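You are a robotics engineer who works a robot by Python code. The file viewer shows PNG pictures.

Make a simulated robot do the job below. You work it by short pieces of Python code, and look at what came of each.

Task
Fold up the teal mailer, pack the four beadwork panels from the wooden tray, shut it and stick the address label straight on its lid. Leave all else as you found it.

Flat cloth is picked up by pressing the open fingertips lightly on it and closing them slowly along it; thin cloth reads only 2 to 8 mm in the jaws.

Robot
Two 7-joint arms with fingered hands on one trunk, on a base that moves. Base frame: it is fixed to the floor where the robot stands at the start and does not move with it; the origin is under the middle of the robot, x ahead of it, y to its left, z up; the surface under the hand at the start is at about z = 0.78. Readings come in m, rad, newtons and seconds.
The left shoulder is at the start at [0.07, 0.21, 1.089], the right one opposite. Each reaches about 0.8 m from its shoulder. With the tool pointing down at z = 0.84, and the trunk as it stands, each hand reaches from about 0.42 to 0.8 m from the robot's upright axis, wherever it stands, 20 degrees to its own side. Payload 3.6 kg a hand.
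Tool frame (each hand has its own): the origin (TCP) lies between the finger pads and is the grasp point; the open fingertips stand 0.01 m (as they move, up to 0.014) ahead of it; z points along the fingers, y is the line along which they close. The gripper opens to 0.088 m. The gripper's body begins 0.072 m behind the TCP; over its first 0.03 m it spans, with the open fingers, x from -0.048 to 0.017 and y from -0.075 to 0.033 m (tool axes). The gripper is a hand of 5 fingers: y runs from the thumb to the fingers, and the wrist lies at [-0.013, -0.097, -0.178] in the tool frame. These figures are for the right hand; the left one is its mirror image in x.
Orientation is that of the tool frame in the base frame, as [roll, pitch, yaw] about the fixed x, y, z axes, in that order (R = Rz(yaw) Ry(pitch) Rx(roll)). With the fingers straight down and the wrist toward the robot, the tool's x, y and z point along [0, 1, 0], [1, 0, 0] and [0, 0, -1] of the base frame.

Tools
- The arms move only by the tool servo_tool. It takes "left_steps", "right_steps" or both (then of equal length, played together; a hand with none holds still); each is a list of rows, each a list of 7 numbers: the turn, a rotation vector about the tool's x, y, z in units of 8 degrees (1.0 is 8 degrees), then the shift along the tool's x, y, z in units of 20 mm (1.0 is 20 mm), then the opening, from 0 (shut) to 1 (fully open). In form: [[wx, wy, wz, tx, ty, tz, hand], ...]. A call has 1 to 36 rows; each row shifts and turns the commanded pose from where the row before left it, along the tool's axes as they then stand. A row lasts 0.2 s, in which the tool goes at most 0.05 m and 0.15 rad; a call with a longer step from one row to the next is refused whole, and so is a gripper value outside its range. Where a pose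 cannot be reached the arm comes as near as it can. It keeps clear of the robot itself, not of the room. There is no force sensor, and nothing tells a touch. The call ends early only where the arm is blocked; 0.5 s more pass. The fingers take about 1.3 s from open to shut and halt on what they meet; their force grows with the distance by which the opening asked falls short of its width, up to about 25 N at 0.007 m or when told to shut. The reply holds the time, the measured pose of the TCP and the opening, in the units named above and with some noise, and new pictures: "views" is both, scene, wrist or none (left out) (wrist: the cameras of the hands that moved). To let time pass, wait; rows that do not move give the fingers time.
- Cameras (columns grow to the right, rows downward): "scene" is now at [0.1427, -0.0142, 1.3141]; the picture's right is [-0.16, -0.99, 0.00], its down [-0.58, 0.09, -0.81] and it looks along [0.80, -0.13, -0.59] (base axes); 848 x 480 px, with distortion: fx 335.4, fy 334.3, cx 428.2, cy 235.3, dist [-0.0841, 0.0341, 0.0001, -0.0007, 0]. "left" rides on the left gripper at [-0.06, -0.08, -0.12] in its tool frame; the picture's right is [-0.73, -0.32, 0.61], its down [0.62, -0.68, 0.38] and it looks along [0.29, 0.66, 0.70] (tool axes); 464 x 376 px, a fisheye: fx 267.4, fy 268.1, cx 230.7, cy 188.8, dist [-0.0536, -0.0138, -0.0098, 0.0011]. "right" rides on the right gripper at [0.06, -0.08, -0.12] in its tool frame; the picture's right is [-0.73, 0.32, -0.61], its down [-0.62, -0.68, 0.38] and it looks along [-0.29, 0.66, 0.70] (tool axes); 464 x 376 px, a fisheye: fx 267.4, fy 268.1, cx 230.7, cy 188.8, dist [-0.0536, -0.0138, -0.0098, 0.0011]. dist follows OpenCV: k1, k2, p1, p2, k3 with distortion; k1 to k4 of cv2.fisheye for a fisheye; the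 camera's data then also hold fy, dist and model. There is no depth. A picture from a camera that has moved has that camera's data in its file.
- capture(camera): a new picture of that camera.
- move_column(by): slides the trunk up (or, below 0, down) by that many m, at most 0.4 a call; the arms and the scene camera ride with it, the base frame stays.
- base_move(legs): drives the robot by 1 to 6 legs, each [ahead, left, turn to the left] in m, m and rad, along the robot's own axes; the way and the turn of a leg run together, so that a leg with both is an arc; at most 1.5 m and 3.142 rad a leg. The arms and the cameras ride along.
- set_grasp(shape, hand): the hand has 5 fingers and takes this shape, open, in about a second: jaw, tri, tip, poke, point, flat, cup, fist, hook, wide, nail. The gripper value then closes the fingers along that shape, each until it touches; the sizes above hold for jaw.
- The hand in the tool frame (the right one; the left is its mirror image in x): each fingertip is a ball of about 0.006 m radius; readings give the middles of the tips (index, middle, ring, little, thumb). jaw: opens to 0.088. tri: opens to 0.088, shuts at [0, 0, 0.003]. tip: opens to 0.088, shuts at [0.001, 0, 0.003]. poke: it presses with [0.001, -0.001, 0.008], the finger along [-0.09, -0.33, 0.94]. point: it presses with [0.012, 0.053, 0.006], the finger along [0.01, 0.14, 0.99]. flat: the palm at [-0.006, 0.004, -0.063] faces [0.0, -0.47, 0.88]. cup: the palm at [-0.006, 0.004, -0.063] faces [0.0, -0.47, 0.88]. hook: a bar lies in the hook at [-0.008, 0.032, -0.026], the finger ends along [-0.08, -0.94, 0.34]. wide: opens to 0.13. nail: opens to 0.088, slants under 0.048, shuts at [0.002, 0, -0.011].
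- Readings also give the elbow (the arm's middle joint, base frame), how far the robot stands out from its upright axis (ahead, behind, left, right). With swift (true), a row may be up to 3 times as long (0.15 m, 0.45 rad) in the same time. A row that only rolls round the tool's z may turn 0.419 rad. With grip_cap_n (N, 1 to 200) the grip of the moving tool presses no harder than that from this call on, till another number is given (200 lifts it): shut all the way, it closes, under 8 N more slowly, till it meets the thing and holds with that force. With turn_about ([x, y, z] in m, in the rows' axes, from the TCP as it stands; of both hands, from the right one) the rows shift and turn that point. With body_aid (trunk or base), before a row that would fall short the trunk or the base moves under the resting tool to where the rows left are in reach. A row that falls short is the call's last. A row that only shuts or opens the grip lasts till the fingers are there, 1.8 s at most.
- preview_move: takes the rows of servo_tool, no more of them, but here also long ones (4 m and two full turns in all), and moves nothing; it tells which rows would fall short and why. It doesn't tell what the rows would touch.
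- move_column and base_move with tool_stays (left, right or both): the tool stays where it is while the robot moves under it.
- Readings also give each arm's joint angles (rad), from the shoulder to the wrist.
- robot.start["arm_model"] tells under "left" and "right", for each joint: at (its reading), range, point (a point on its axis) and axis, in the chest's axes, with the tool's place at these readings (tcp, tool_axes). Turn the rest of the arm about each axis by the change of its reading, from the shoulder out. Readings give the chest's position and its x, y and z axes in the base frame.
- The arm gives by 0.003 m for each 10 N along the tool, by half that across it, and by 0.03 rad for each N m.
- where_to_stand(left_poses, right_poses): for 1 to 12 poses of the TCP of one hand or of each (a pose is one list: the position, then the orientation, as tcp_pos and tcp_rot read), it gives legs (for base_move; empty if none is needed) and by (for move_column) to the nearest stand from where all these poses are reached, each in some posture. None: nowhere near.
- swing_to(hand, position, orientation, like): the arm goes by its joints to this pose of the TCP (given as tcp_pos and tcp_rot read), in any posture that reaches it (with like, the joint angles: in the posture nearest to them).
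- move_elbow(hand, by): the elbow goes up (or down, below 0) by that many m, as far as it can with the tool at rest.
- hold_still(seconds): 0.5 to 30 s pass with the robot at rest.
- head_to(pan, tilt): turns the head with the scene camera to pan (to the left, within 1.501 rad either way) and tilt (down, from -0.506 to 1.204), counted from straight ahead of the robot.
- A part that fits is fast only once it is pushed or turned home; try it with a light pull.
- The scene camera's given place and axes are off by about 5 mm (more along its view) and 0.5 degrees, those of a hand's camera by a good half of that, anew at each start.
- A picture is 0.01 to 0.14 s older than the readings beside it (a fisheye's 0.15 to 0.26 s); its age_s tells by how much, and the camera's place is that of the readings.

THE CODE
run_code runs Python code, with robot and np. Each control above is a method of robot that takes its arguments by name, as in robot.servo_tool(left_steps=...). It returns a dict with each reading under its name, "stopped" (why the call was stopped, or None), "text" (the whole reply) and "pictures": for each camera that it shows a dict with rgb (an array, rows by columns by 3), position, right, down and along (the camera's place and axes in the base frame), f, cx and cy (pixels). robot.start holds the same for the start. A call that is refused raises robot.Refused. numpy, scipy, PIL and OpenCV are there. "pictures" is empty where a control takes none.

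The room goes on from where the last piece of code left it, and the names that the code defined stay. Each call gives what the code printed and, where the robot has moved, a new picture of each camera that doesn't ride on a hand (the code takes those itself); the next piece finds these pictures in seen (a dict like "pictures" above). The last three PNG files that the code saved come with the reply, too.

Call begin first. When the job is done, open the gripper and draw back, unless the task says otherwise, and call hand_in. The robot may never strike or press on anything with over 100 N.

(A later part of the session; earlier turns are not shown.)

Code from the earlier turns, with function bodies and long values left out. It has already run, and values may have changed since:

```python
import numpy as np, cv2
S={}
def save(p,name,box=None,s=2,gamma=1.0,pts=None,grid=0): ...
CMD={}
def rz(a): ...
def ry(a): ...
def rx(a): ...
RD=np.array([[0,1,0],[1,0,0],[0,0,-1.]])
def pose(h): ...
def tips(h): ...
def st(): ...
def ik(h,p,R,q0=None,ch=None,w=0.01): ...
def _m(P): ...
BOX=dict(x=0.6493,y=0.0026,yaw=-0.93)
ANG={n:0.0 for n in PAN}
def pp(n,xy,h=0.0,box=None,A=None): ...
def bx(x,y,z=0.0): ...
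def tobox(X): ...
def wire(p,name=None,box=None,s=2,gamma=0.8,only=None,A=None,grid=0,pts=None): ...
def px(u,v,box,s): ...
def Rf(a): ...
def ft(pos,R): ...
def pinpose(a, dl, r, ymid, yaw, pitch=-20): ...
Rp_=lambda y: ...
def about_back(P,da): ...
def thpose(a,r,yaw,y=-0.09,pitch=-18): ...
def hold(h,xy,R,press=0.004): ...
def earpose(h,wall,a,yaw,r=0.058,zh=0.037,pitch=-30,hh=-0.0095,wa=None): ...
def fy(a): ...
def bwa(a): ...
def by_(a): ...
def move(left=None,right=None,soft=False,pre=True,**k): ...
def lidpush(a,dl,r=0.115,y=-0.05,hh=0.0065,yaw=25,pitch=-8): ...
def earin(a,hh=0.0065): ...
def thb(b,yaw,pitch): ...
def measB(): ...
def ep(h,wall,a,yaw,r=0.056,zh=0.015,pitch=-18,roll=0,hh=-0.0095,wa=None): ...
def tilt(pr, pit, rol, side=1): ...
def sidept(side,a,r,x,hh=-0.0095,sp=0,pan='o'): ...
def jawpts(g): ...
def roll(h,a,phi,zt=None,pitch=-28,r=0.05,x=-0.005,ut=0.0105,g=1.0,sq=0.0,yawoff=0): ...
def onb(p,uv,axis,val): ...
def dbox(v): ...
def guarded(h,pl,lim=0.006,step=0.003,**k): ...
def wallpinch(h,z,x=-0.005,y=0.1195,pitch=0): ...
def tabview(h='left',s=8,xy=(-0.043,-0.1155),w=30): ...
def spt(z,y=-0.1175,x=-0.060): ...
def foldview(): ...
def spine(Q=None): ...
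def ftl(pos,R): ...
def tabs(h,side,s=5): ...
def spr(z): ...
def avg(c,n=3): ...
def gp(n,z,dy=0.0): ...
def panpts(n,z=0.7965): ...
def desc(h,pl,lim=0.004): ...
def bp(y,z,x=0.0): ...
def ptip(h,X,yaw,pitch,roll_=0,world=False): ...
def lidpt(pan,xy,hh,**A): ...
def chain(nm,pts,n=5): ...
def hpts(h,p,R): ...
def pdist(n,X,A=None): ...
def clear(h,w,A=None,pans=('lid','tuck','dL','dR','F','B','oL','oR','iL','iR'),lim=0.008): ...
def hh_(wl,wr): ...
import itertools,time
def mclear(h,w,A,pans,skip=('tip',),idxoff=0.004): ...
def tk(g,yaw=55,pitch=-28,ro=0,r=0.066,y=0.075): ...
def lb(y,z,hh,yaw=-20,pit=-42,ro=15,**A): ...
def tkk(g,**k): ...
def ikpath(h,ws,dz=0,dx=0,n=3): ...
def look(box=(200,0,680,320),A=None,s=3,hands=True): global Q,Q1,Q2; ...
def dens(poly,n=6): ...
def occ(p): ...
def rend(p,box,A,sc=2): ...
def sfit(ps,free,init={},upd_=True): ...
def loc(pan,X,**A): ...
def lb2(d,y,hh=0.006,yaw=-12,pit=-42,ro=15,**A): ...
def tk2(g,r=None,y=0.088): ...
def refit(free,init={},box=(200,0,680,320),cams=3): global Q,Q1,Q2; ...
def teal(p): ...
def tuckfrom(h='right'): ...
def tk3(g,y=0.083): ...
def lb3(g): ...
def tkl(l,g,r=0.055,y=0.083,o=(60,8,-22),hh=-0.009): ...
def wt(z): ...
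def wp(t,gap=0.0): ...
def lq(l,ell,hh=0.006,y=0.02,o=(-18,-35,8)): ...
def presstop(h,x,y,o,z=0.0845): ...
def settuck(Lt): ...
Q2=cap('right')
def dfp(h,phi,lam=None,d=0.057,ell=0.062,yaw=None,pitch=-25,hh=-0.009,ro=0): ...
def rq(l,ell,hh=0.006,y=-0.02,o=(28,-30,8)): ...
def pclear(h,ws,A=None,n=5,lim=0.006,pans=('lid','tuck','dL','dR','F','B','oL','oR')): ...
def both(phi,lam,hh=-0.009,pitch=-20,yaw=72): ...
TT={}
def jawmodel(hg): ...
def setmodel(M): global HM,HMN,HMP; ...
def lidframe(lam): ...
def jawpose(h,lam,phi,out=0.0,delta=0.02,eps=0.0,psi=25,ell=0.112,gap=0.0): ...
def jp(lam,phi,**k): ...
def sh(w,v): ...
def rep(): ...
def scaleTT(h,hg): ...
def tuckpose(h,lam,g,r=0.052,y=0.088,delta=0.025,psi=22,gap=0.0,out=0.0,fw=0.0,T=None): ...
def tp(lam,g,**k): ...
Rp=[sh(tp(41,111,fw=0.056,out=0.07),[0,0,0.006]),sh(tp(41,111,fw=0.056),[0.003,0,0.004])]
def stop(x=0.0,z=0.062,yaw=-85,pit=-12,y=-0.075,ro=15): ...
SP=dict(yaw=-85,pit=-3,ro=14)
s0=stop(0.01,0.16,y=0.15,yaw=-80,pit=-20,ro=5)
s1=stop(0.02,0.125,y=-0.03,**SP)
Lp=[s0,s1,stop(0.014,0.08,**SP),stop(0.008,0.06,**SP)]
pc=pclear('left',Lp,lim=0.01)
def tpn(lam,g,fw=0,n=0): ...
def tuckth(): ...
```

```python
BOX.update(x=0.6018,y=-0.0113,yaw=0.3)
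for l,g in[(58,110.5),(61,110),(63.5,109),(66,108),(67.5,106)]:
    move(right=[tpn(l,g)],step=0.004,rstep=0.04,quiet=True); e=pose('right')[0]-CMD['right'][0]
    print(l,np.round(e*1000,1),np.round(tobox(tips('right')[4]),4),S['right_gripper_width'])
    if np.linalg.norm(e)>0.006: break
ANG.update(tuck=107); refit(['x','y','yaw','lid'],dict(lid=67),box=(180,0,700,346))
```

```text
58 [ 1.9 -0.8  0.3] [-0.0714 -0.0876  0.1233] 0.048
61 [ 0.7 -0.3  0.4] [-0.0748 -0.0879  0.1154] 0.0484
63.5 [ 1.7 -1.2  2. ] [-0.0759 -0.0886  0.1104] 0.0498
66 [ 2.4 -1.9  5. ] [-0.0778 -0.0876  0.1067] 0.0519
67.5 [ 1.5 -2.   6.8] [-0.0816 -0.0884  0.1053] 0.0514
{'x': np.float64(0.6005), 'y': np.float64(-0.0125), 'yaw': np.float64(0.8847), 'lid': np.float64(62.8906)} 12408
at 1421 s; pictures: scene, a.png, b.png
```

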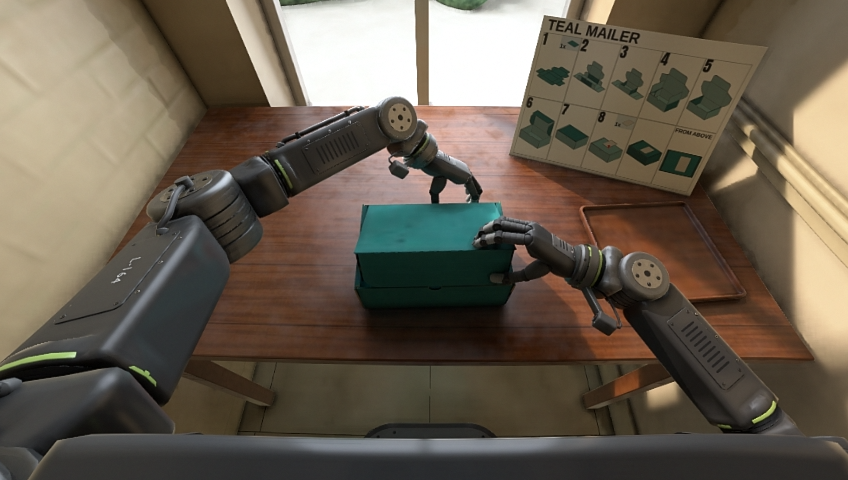

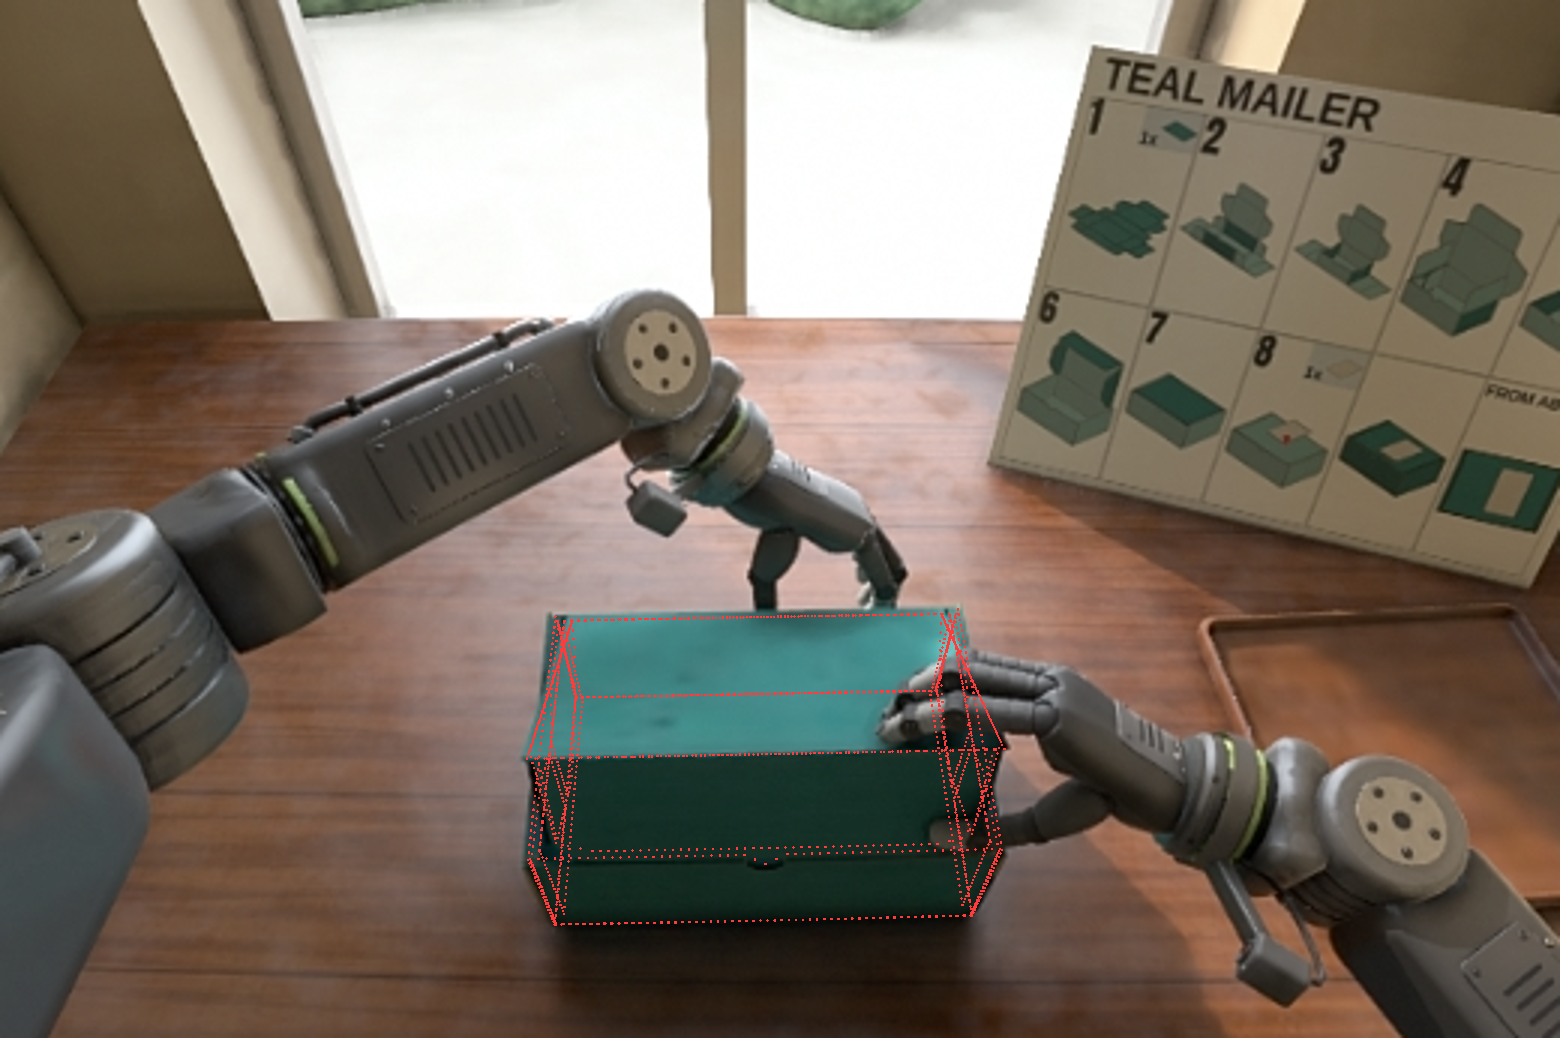

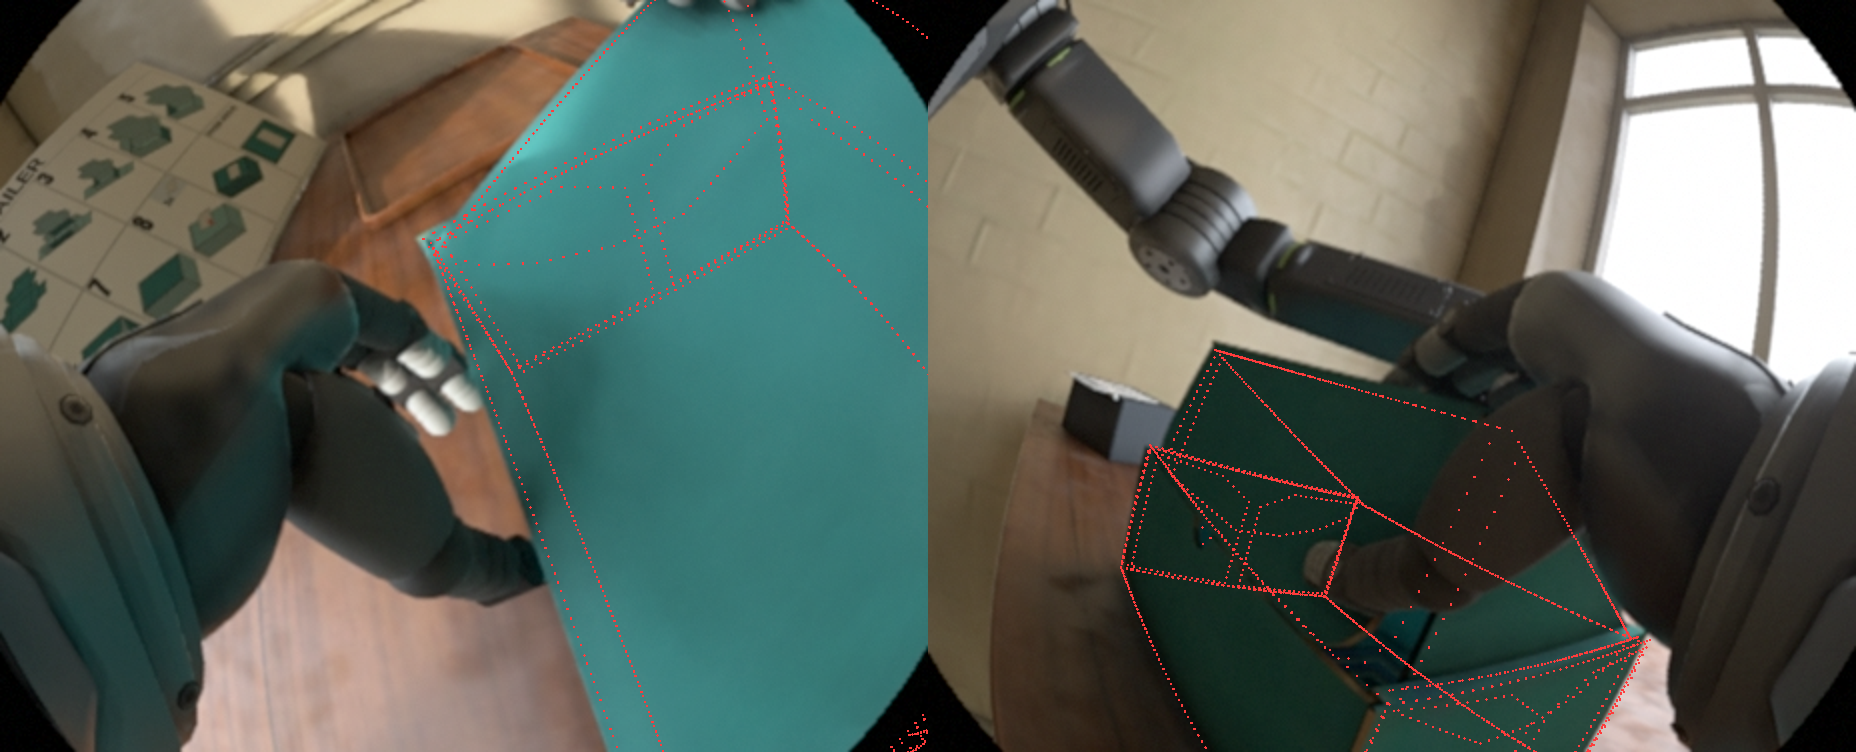

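```python
Qr=avg('right',3); Qs=avg('scene',3)
move(right=[tpn(64,107)],step=0.004)
save(Qr,'a.png',box=(80,200,370,376),s=5,gamma=0.5); save(Qs,'b.png',box=(340,235,540,320),s=8,gamma=0.5)
```

```text
right t=1422.4 [ 0.5388 -0.0871  0.9184] err mm [1.9 1.6 3.8] deg [ 0.2  0.2 -0.6] w 0.0494
at 1422 s; pictures: scene, a.png, b.png
```

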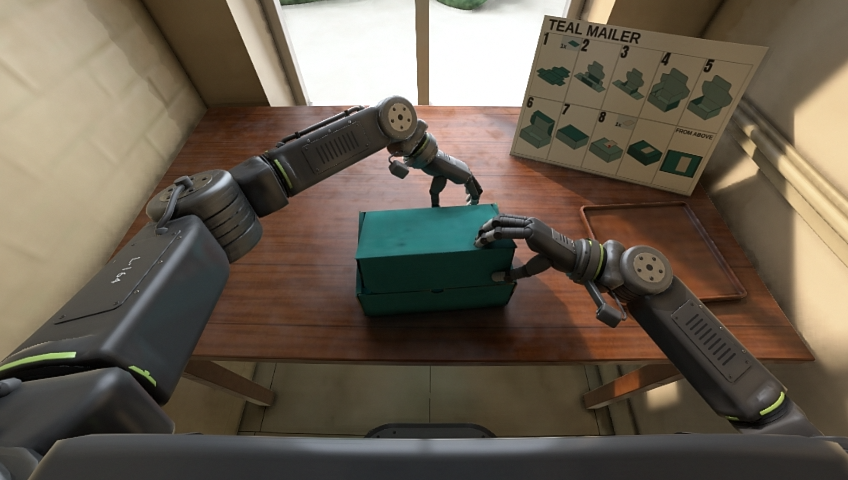

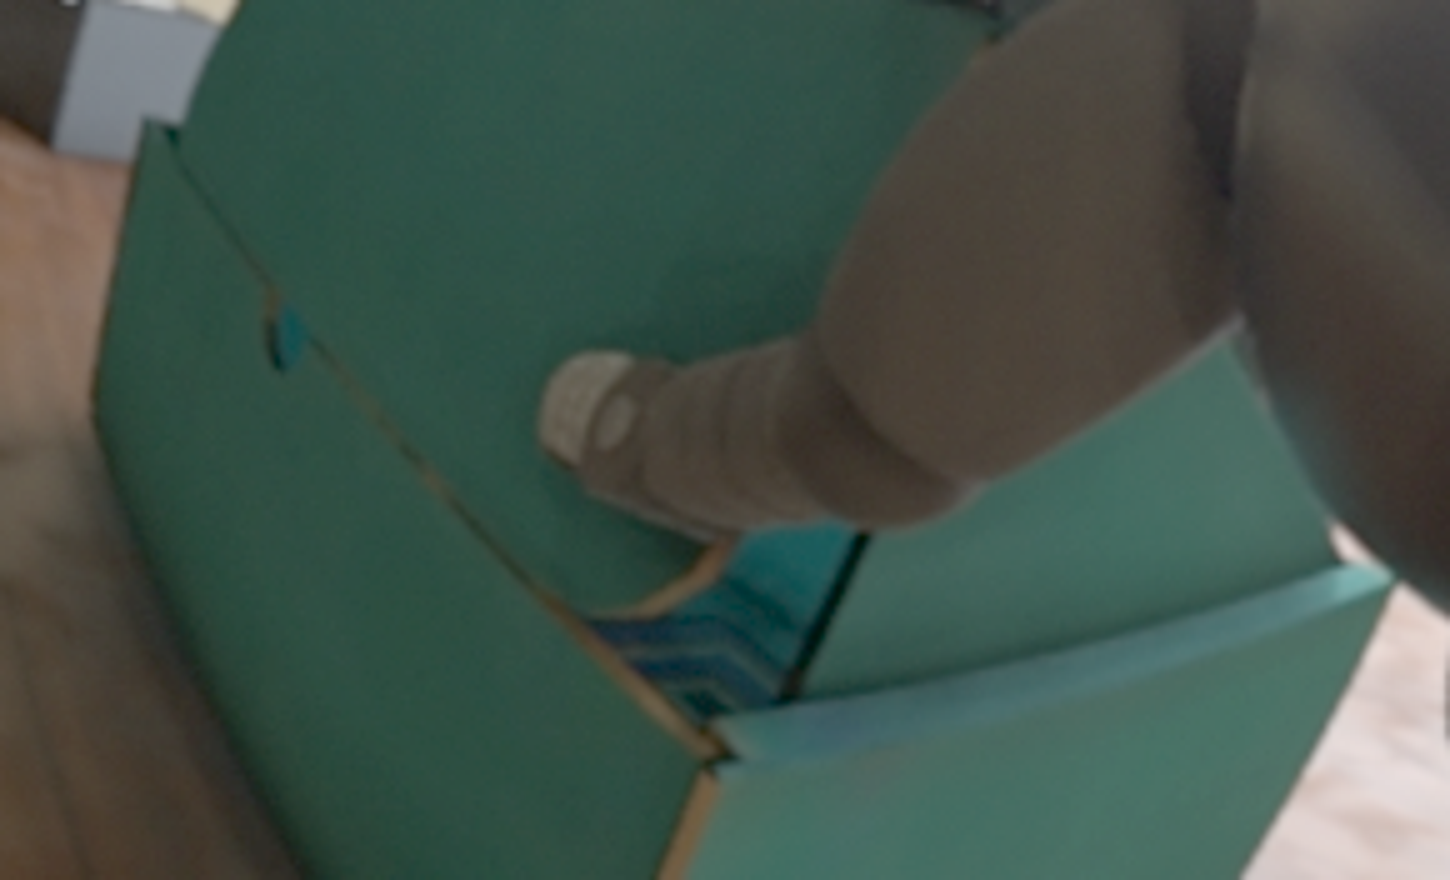

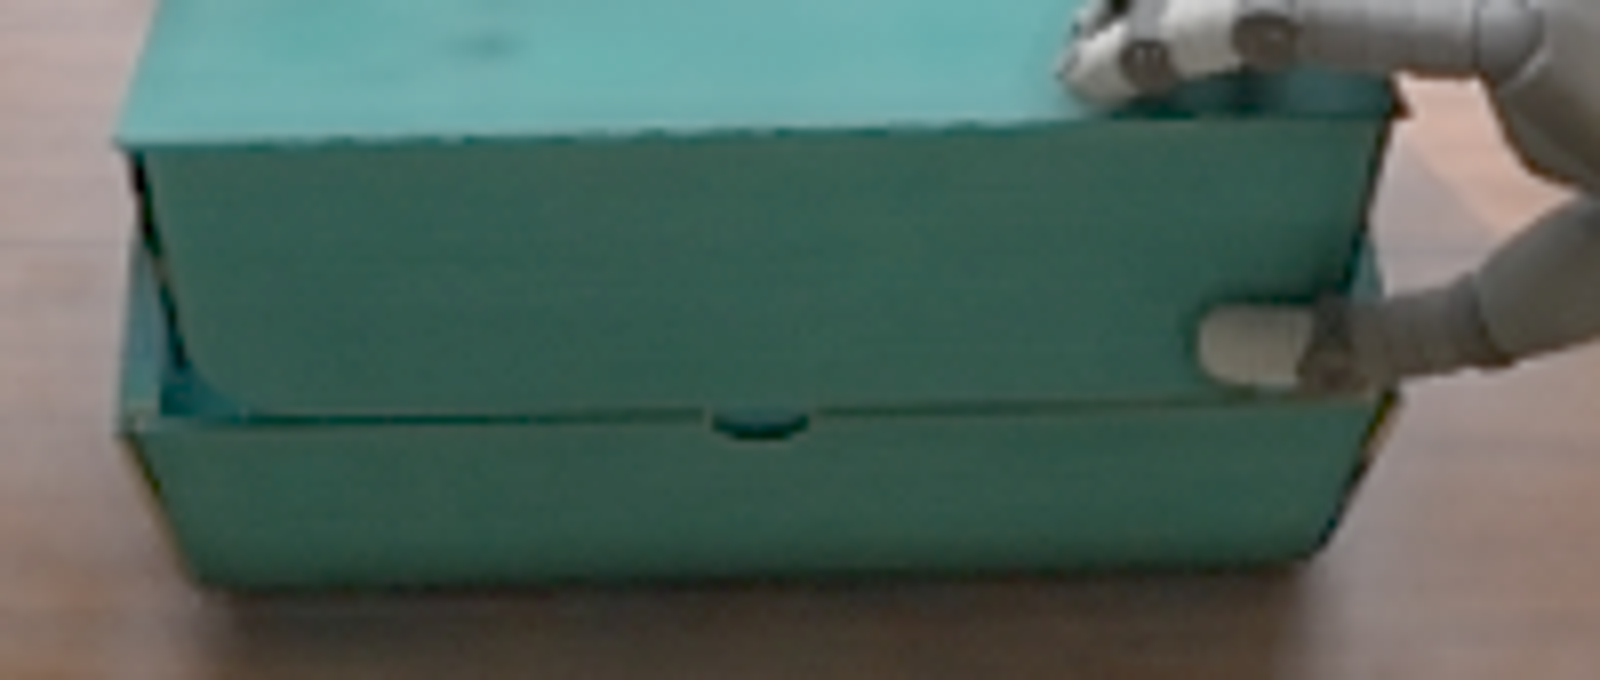

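```python
move(right=[tpn(60,109),tpn(56,111)],step=0.004)
ANG.update(tuck=108); refit(['x','y','yaw','lid'],dict(lid=56,yaw=2),box=(180,0,700,346))
print(tuckth(),loc('tuck',tips('right')[4]),loc('lid',tips('right')[0]),loc('lid',tips('right')[1]),np.round(tobox(tips('left')[0]),4),np.round(tobox(tips('left')[4]),4))
save(Q2,'c.png',box=(80,150,370,376),s=5,gamma=0.5)
```

```text
right t=1424.2 [ 0.551  -0.0913  0.9309] err mm [ 1.8 -2.7 -1.1] deg [-0.1 -0.1  0. ] w 0.0433
{'x': np.float64(0.5953), 'y': np.float64(-0.0131), 'yaw': np.float64(5.9478), 'lid': np.float64(58.8885)} 13077
115.0 [ 0.3573 -0.082  -0.0048] [ 0.3087 -0.0588 -0.0141] [ 0.2933 -0.0621 -0.0156] [ 0.0892 -0.0797  0.058 ] [ 0.0942 -0.0191  0.053 ]
at 1424 s; pictures: scene, a.png, b.png, c.png
```

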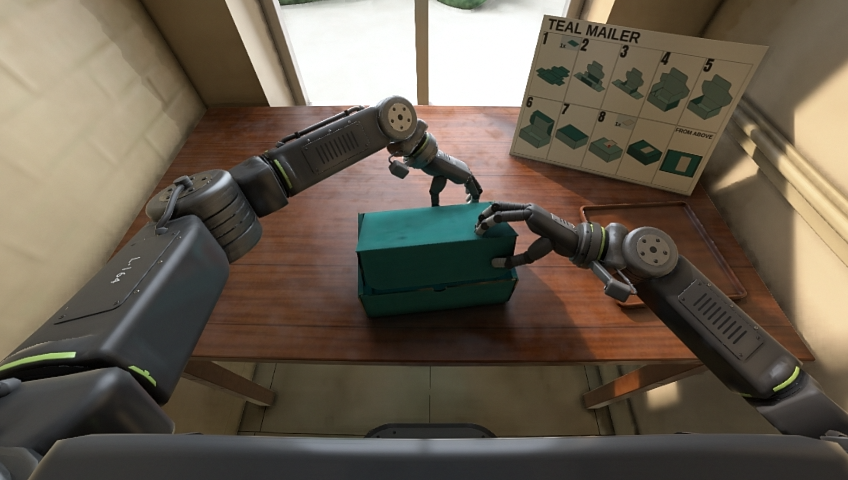

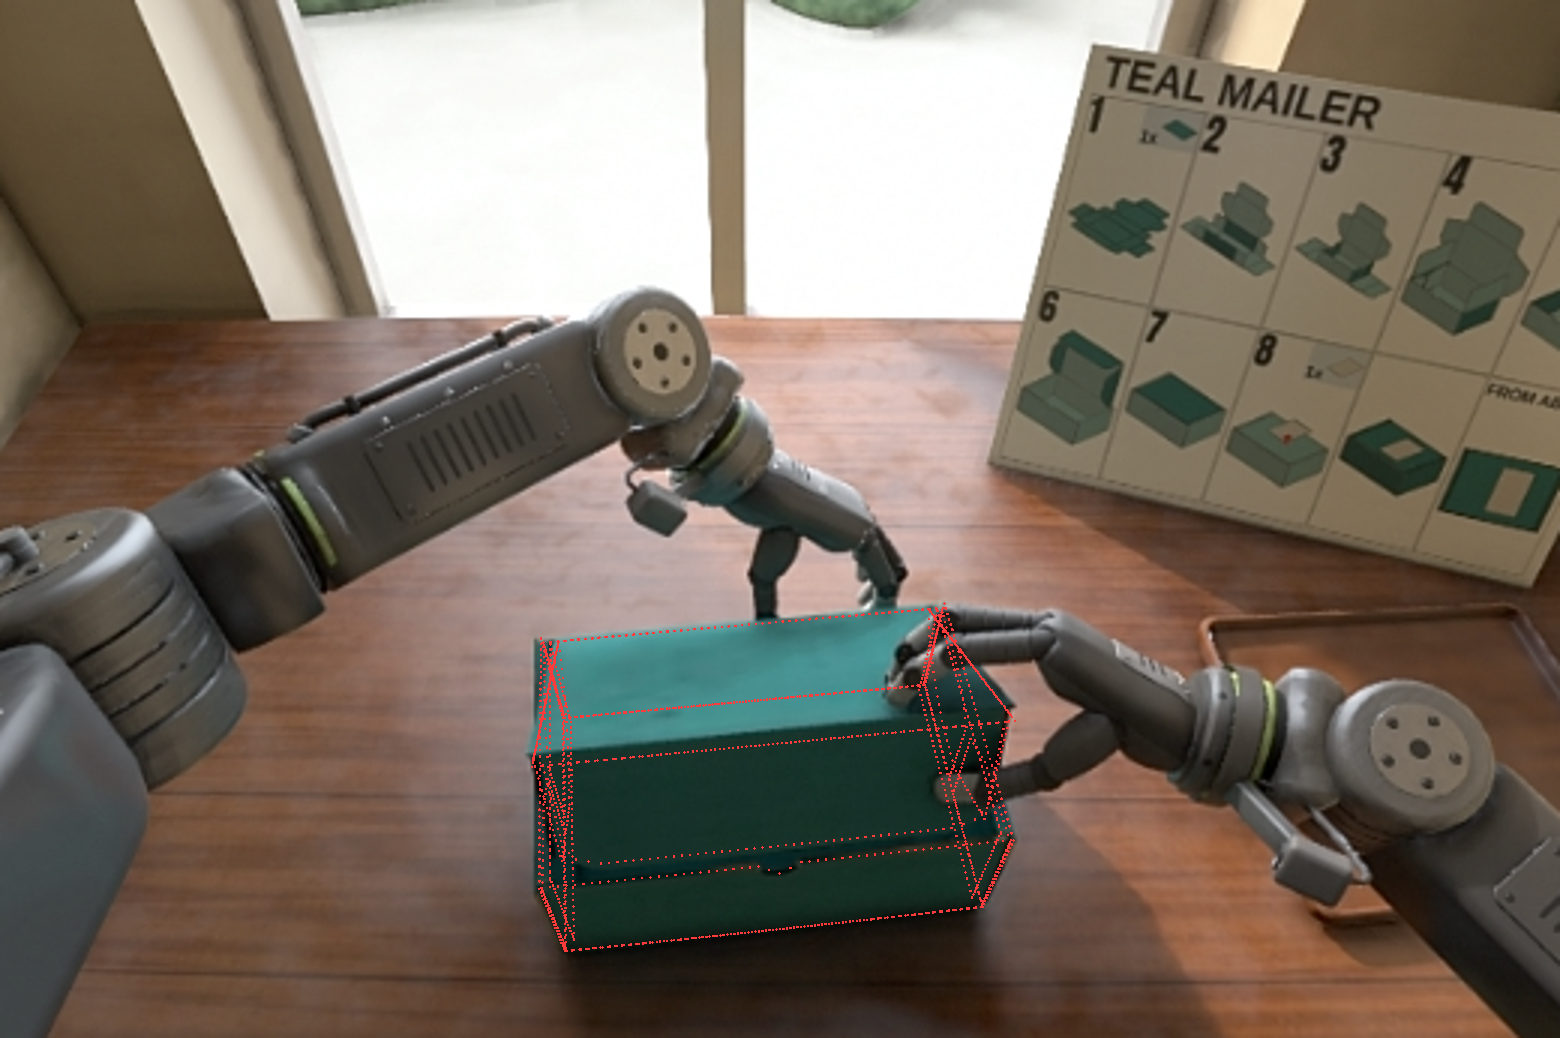

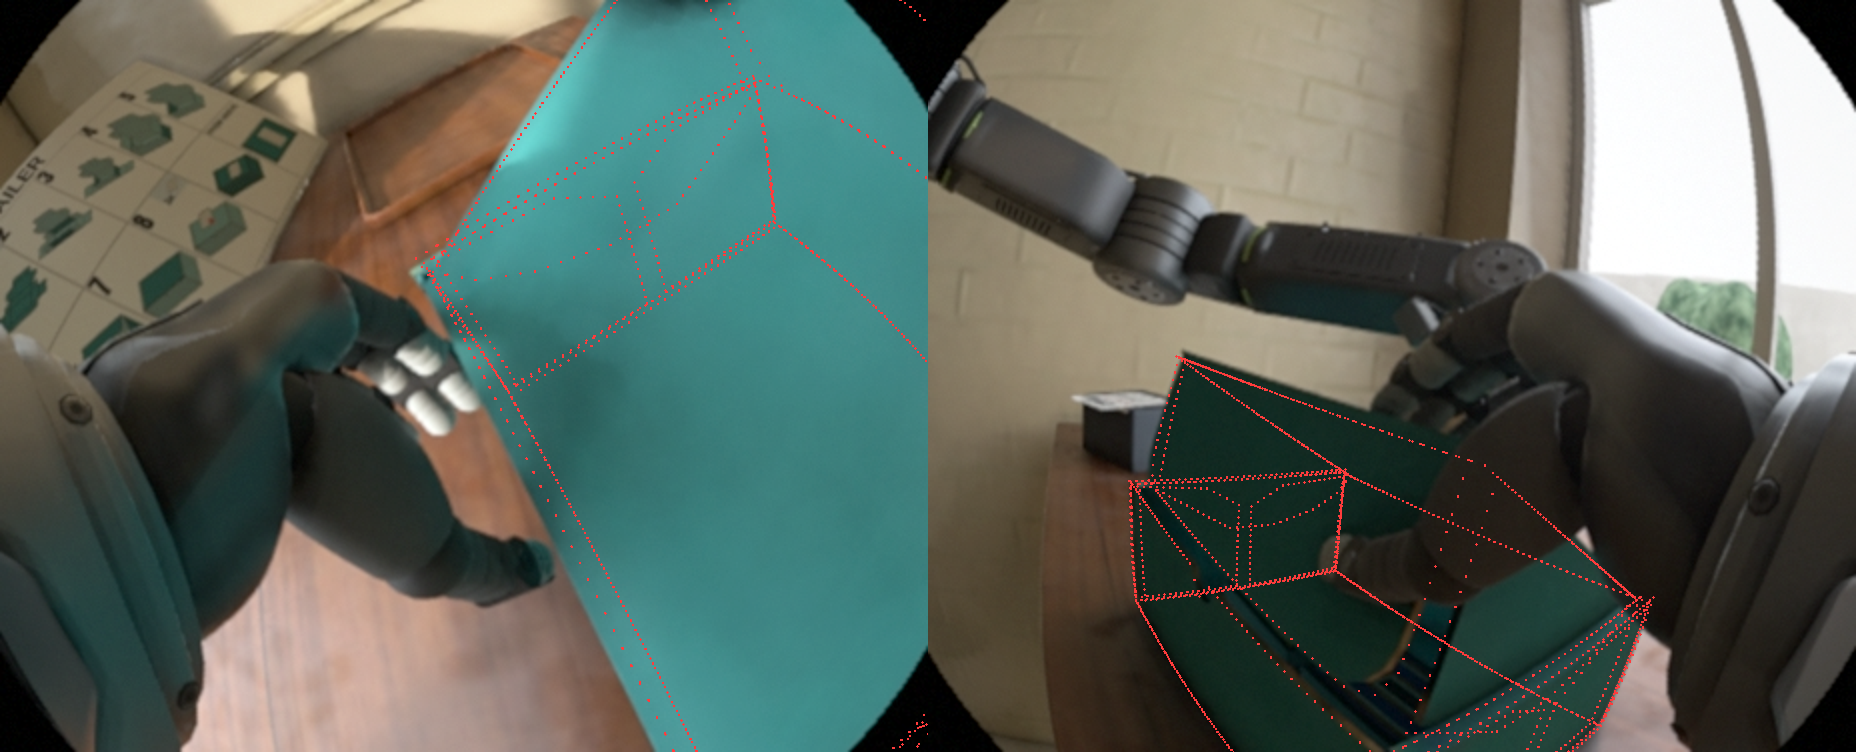

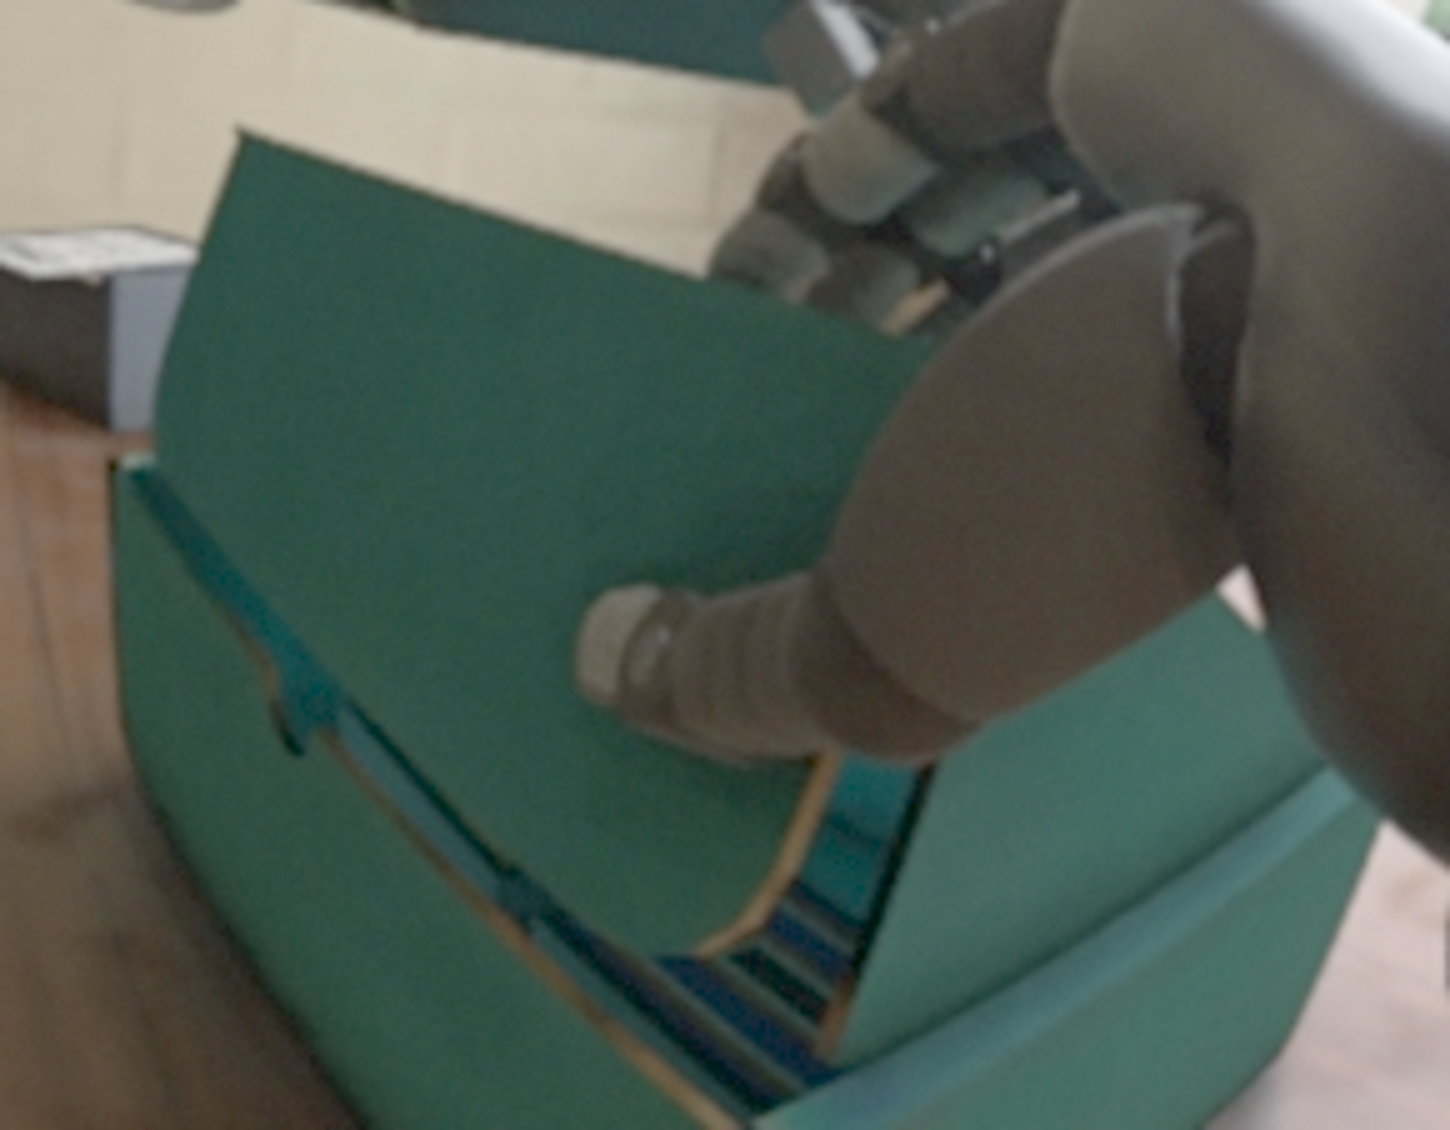

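```python
BOX.update(x=0.5965,y=-0.0131,yaw=5.0)
move(left=[stop(0.003,0.06,y=-0.085,**SP),stop(0.001,0.06,y=-0.099,**SP)],step=0.004)
move(right=[tpn(55,112),tpn(55,119)],step=0.003)
ANG.update(tuck=113); refit(['x','y','yaw','lid'],dict(lid=56),box=(180,0,700,346))
print(tuckth(),loc('tuck',tips('right')[4]),loc('lid',tips('right')[0]),loc('lid',tips('right')[1]),np.round(tobox(tips('left')[0]),4),np.round(tobox(tips('left')[4]),4))
wire(Q2,'c.png',box=(80,150,370,376),s=5,gamma=0.5,only=['tuck','F'])
```

```text
left t=1425.9 [ 0.6975 -0.0718  0.8409] err mm [ 1.3  0.8 -2.4] deg [ 0.1  0.1 -0. ] w 0.0502
right t=1427.5 [ 0.5621 -0.092   0.9303] err mm [ 1.7 -0.1  0.5] deg [-0.1  0.4 -0.2] w 0.0488
{'x': np.float64(0.5982), 'y': np.float64(-0.0152), 'yaw': np.float64(7.4181), 'lid': np.float64(58.5406)} 12803
113.5 [ 0.3583 -0.0821 -0.0086] [ 0.2991 -0.0551 -0.0172] [ 0.2848 -0.0593 -0.0148] [ 0.0899 -0.0986  0.0571] [ 0.0904 -0.0381  0.0534]
at 1428 s; pictures: scene, a.png, b.png, c.png
```

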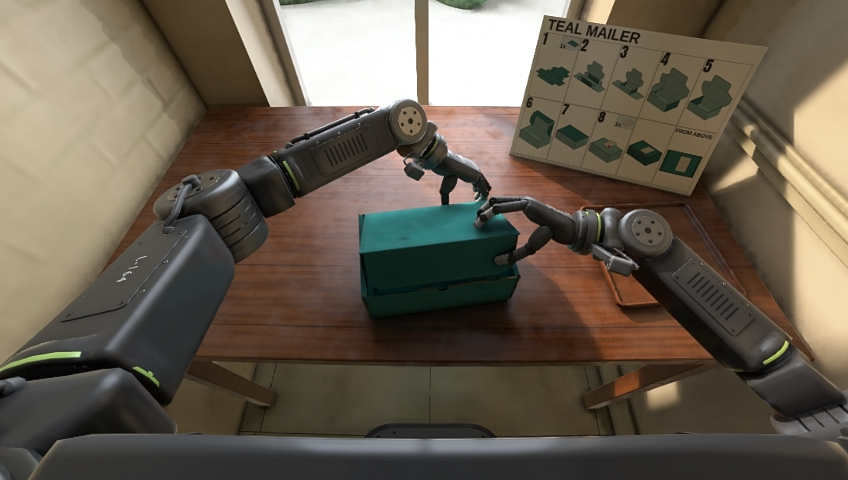

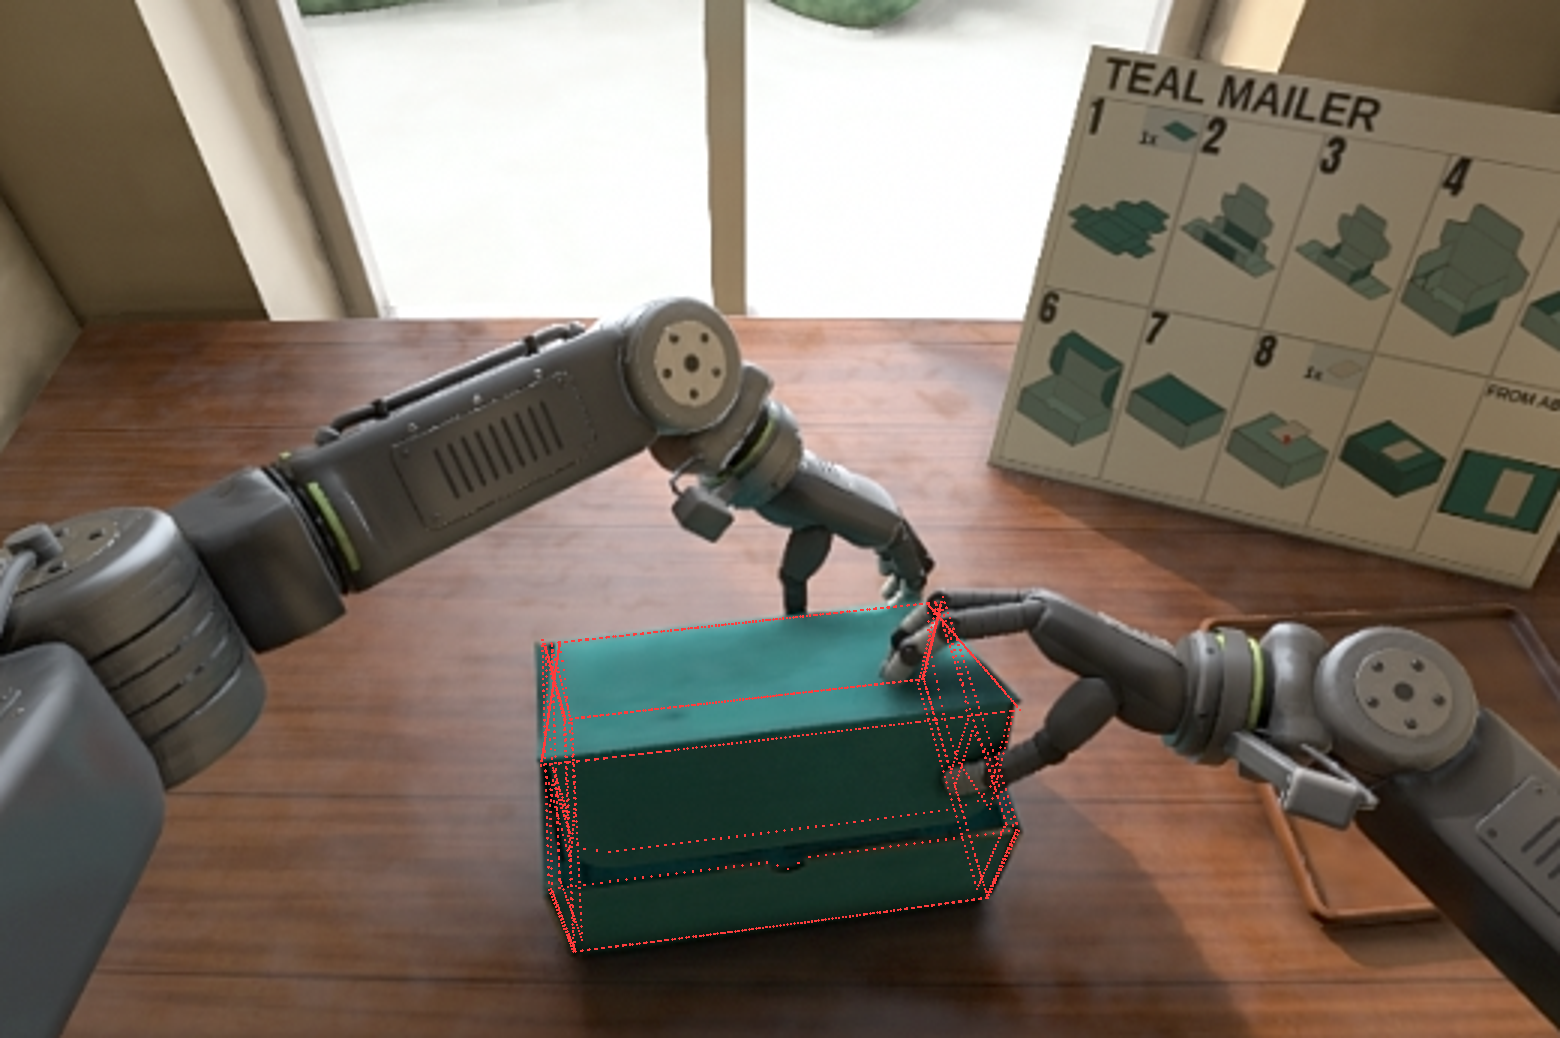

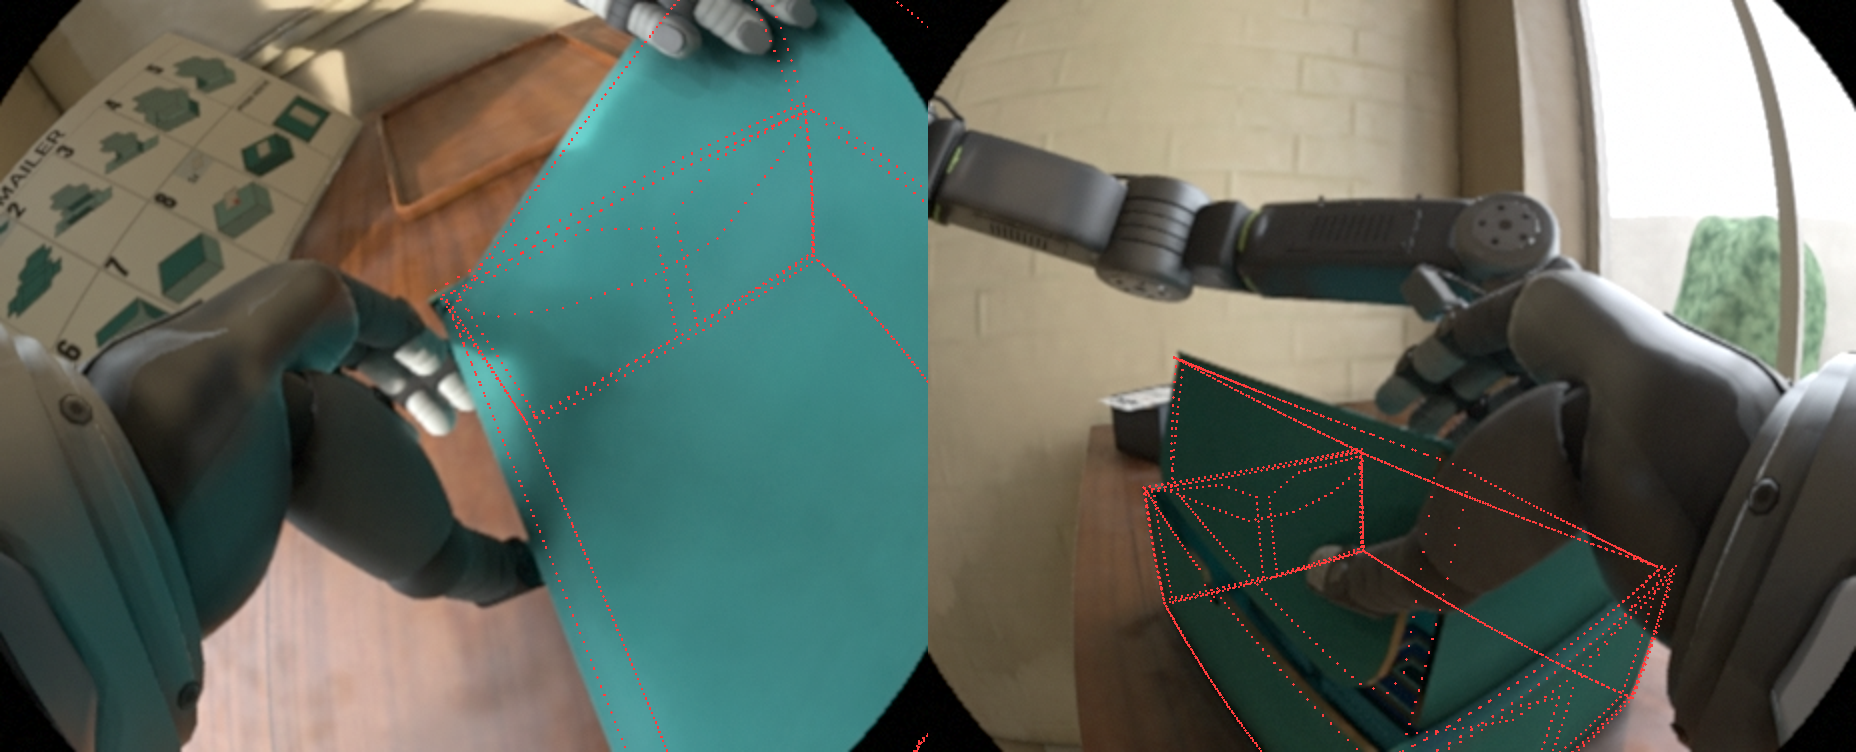

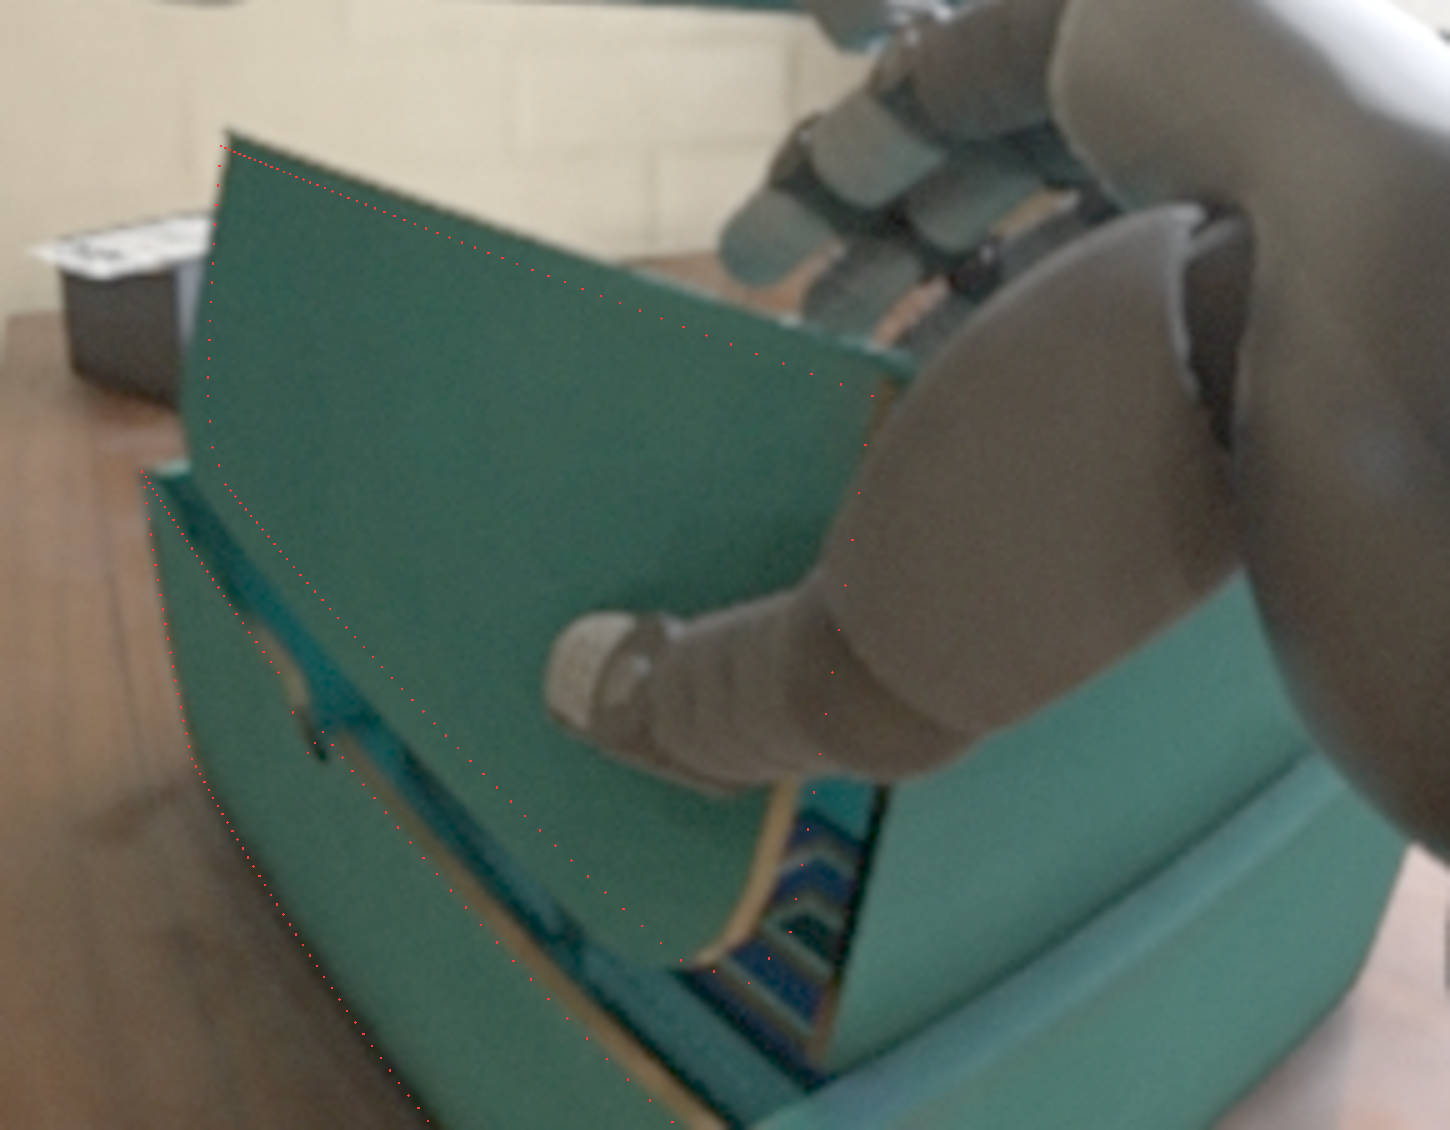

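```python
bb=(80,150,370,376)
for uv in[(875,385),(768,810),(738,915),(700,958)]: print('tuck outer side edge',np.round(onb(Q2,px(*uv,bb,5),1,-0.107),4))
for uv in[(345,735),(510,915),(735,1120)]: print('F inner top',np.round(onb(Q2,px(*uv,bb,5),2,0.084),4),np.round(onb(Q2,px(*uv,bb,5),2,0.082),4))
for uv in[(400,750),(600,935),(650,968)]: print('tuck bottom',[np.round(onb(Q2,px(*uv,bb,5),2,z),4) for z in(0.088,0.092)])
print(np.round(tobox(Q2['position']),3)); print(np.round(tobox(pp('tuck',(.3225,-.107),-0.003)),4),np.round(tobox(pp('tuck',(.3225+.06,-.107),-0.003)),4))
print('thumb',np.round(tobox(tips('right')[4]),4))
```

```text
tuck outer side edge [-0.0567 -0.107   0.1635]
tuck outer side edge [-0.0678 -0.107   0.1231]
tuck outer side edge [-0.0712 -0.107   0.111 ]
tuck outer side edge [-0.0758 -0.107   0.1073]
F inner top [-0.0778 -0.0134  0.084 ] [-0.0769 -0.0103  0.082 ]
F inner top [-0.0765 -0.066   0.084 ] [-0.0755 -0.0638  0.082 ]
F inner top [-0.0752 -0.1118  0.084 ] [-0.0742 -0.1105  0.082 ]
tuck bottom [array([-0.0739, -0.0273,  0.088 ]), array([-0.076 , -0.0332,  0.092 ])]
tuck bottom [array([-0.0711, -0.0794,  0.088 ]), array([-0.0734, -0.0834,  0.092 ])]
tuck bottom [array([-0.0696, -0.088 ,  0.088 ]), array([-0.0719, -0.0917,  0.092 ])]
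[-0.133 -0.188  0.198]
[-0.06  -0.107  0.163] [-0.0678 -0.107   0.1035]
thumb [-0.0702 -0.0821  0.1282]
at 1428 s; pictures: none, as the robot has not moved
```

```python
BOX.update(x=0.5985,y=-0.015,yaw=7.2)
p,R=CMD['right'][:2]
move(right=[(p+dbox([0.0035,0,0.001]),R)],step=0.002)
Q2=avg('right',3); wire(Q2,'c.png',box=bb,s=5,gamma=0.5,only=['tuck','F']); Q=avg('scene',3); save(Q,'b.png',box=(340,235,540,320),s=8,gamma=0.5)
print('thumb',np.round(tobox(tips('right')[4]),4),np.round(tobox(tips('left')[0]),4),np.round(tobox(tips('left')[4]),4))
```

```text
right t=1428.3 [ 0.5649 -0.0911  0.9309] err mm [1.1 0.3 0.1] deg [-0.1  0.4 -0.2] w 0.0487
thumb [-0.0662 -0.0823  0.129 ] [ 0.0892 -0.0977  0.0568] [ 0.0909 -0.0373  0.0529]
at 1428 s; pictures: scene, c.png, b.png
```

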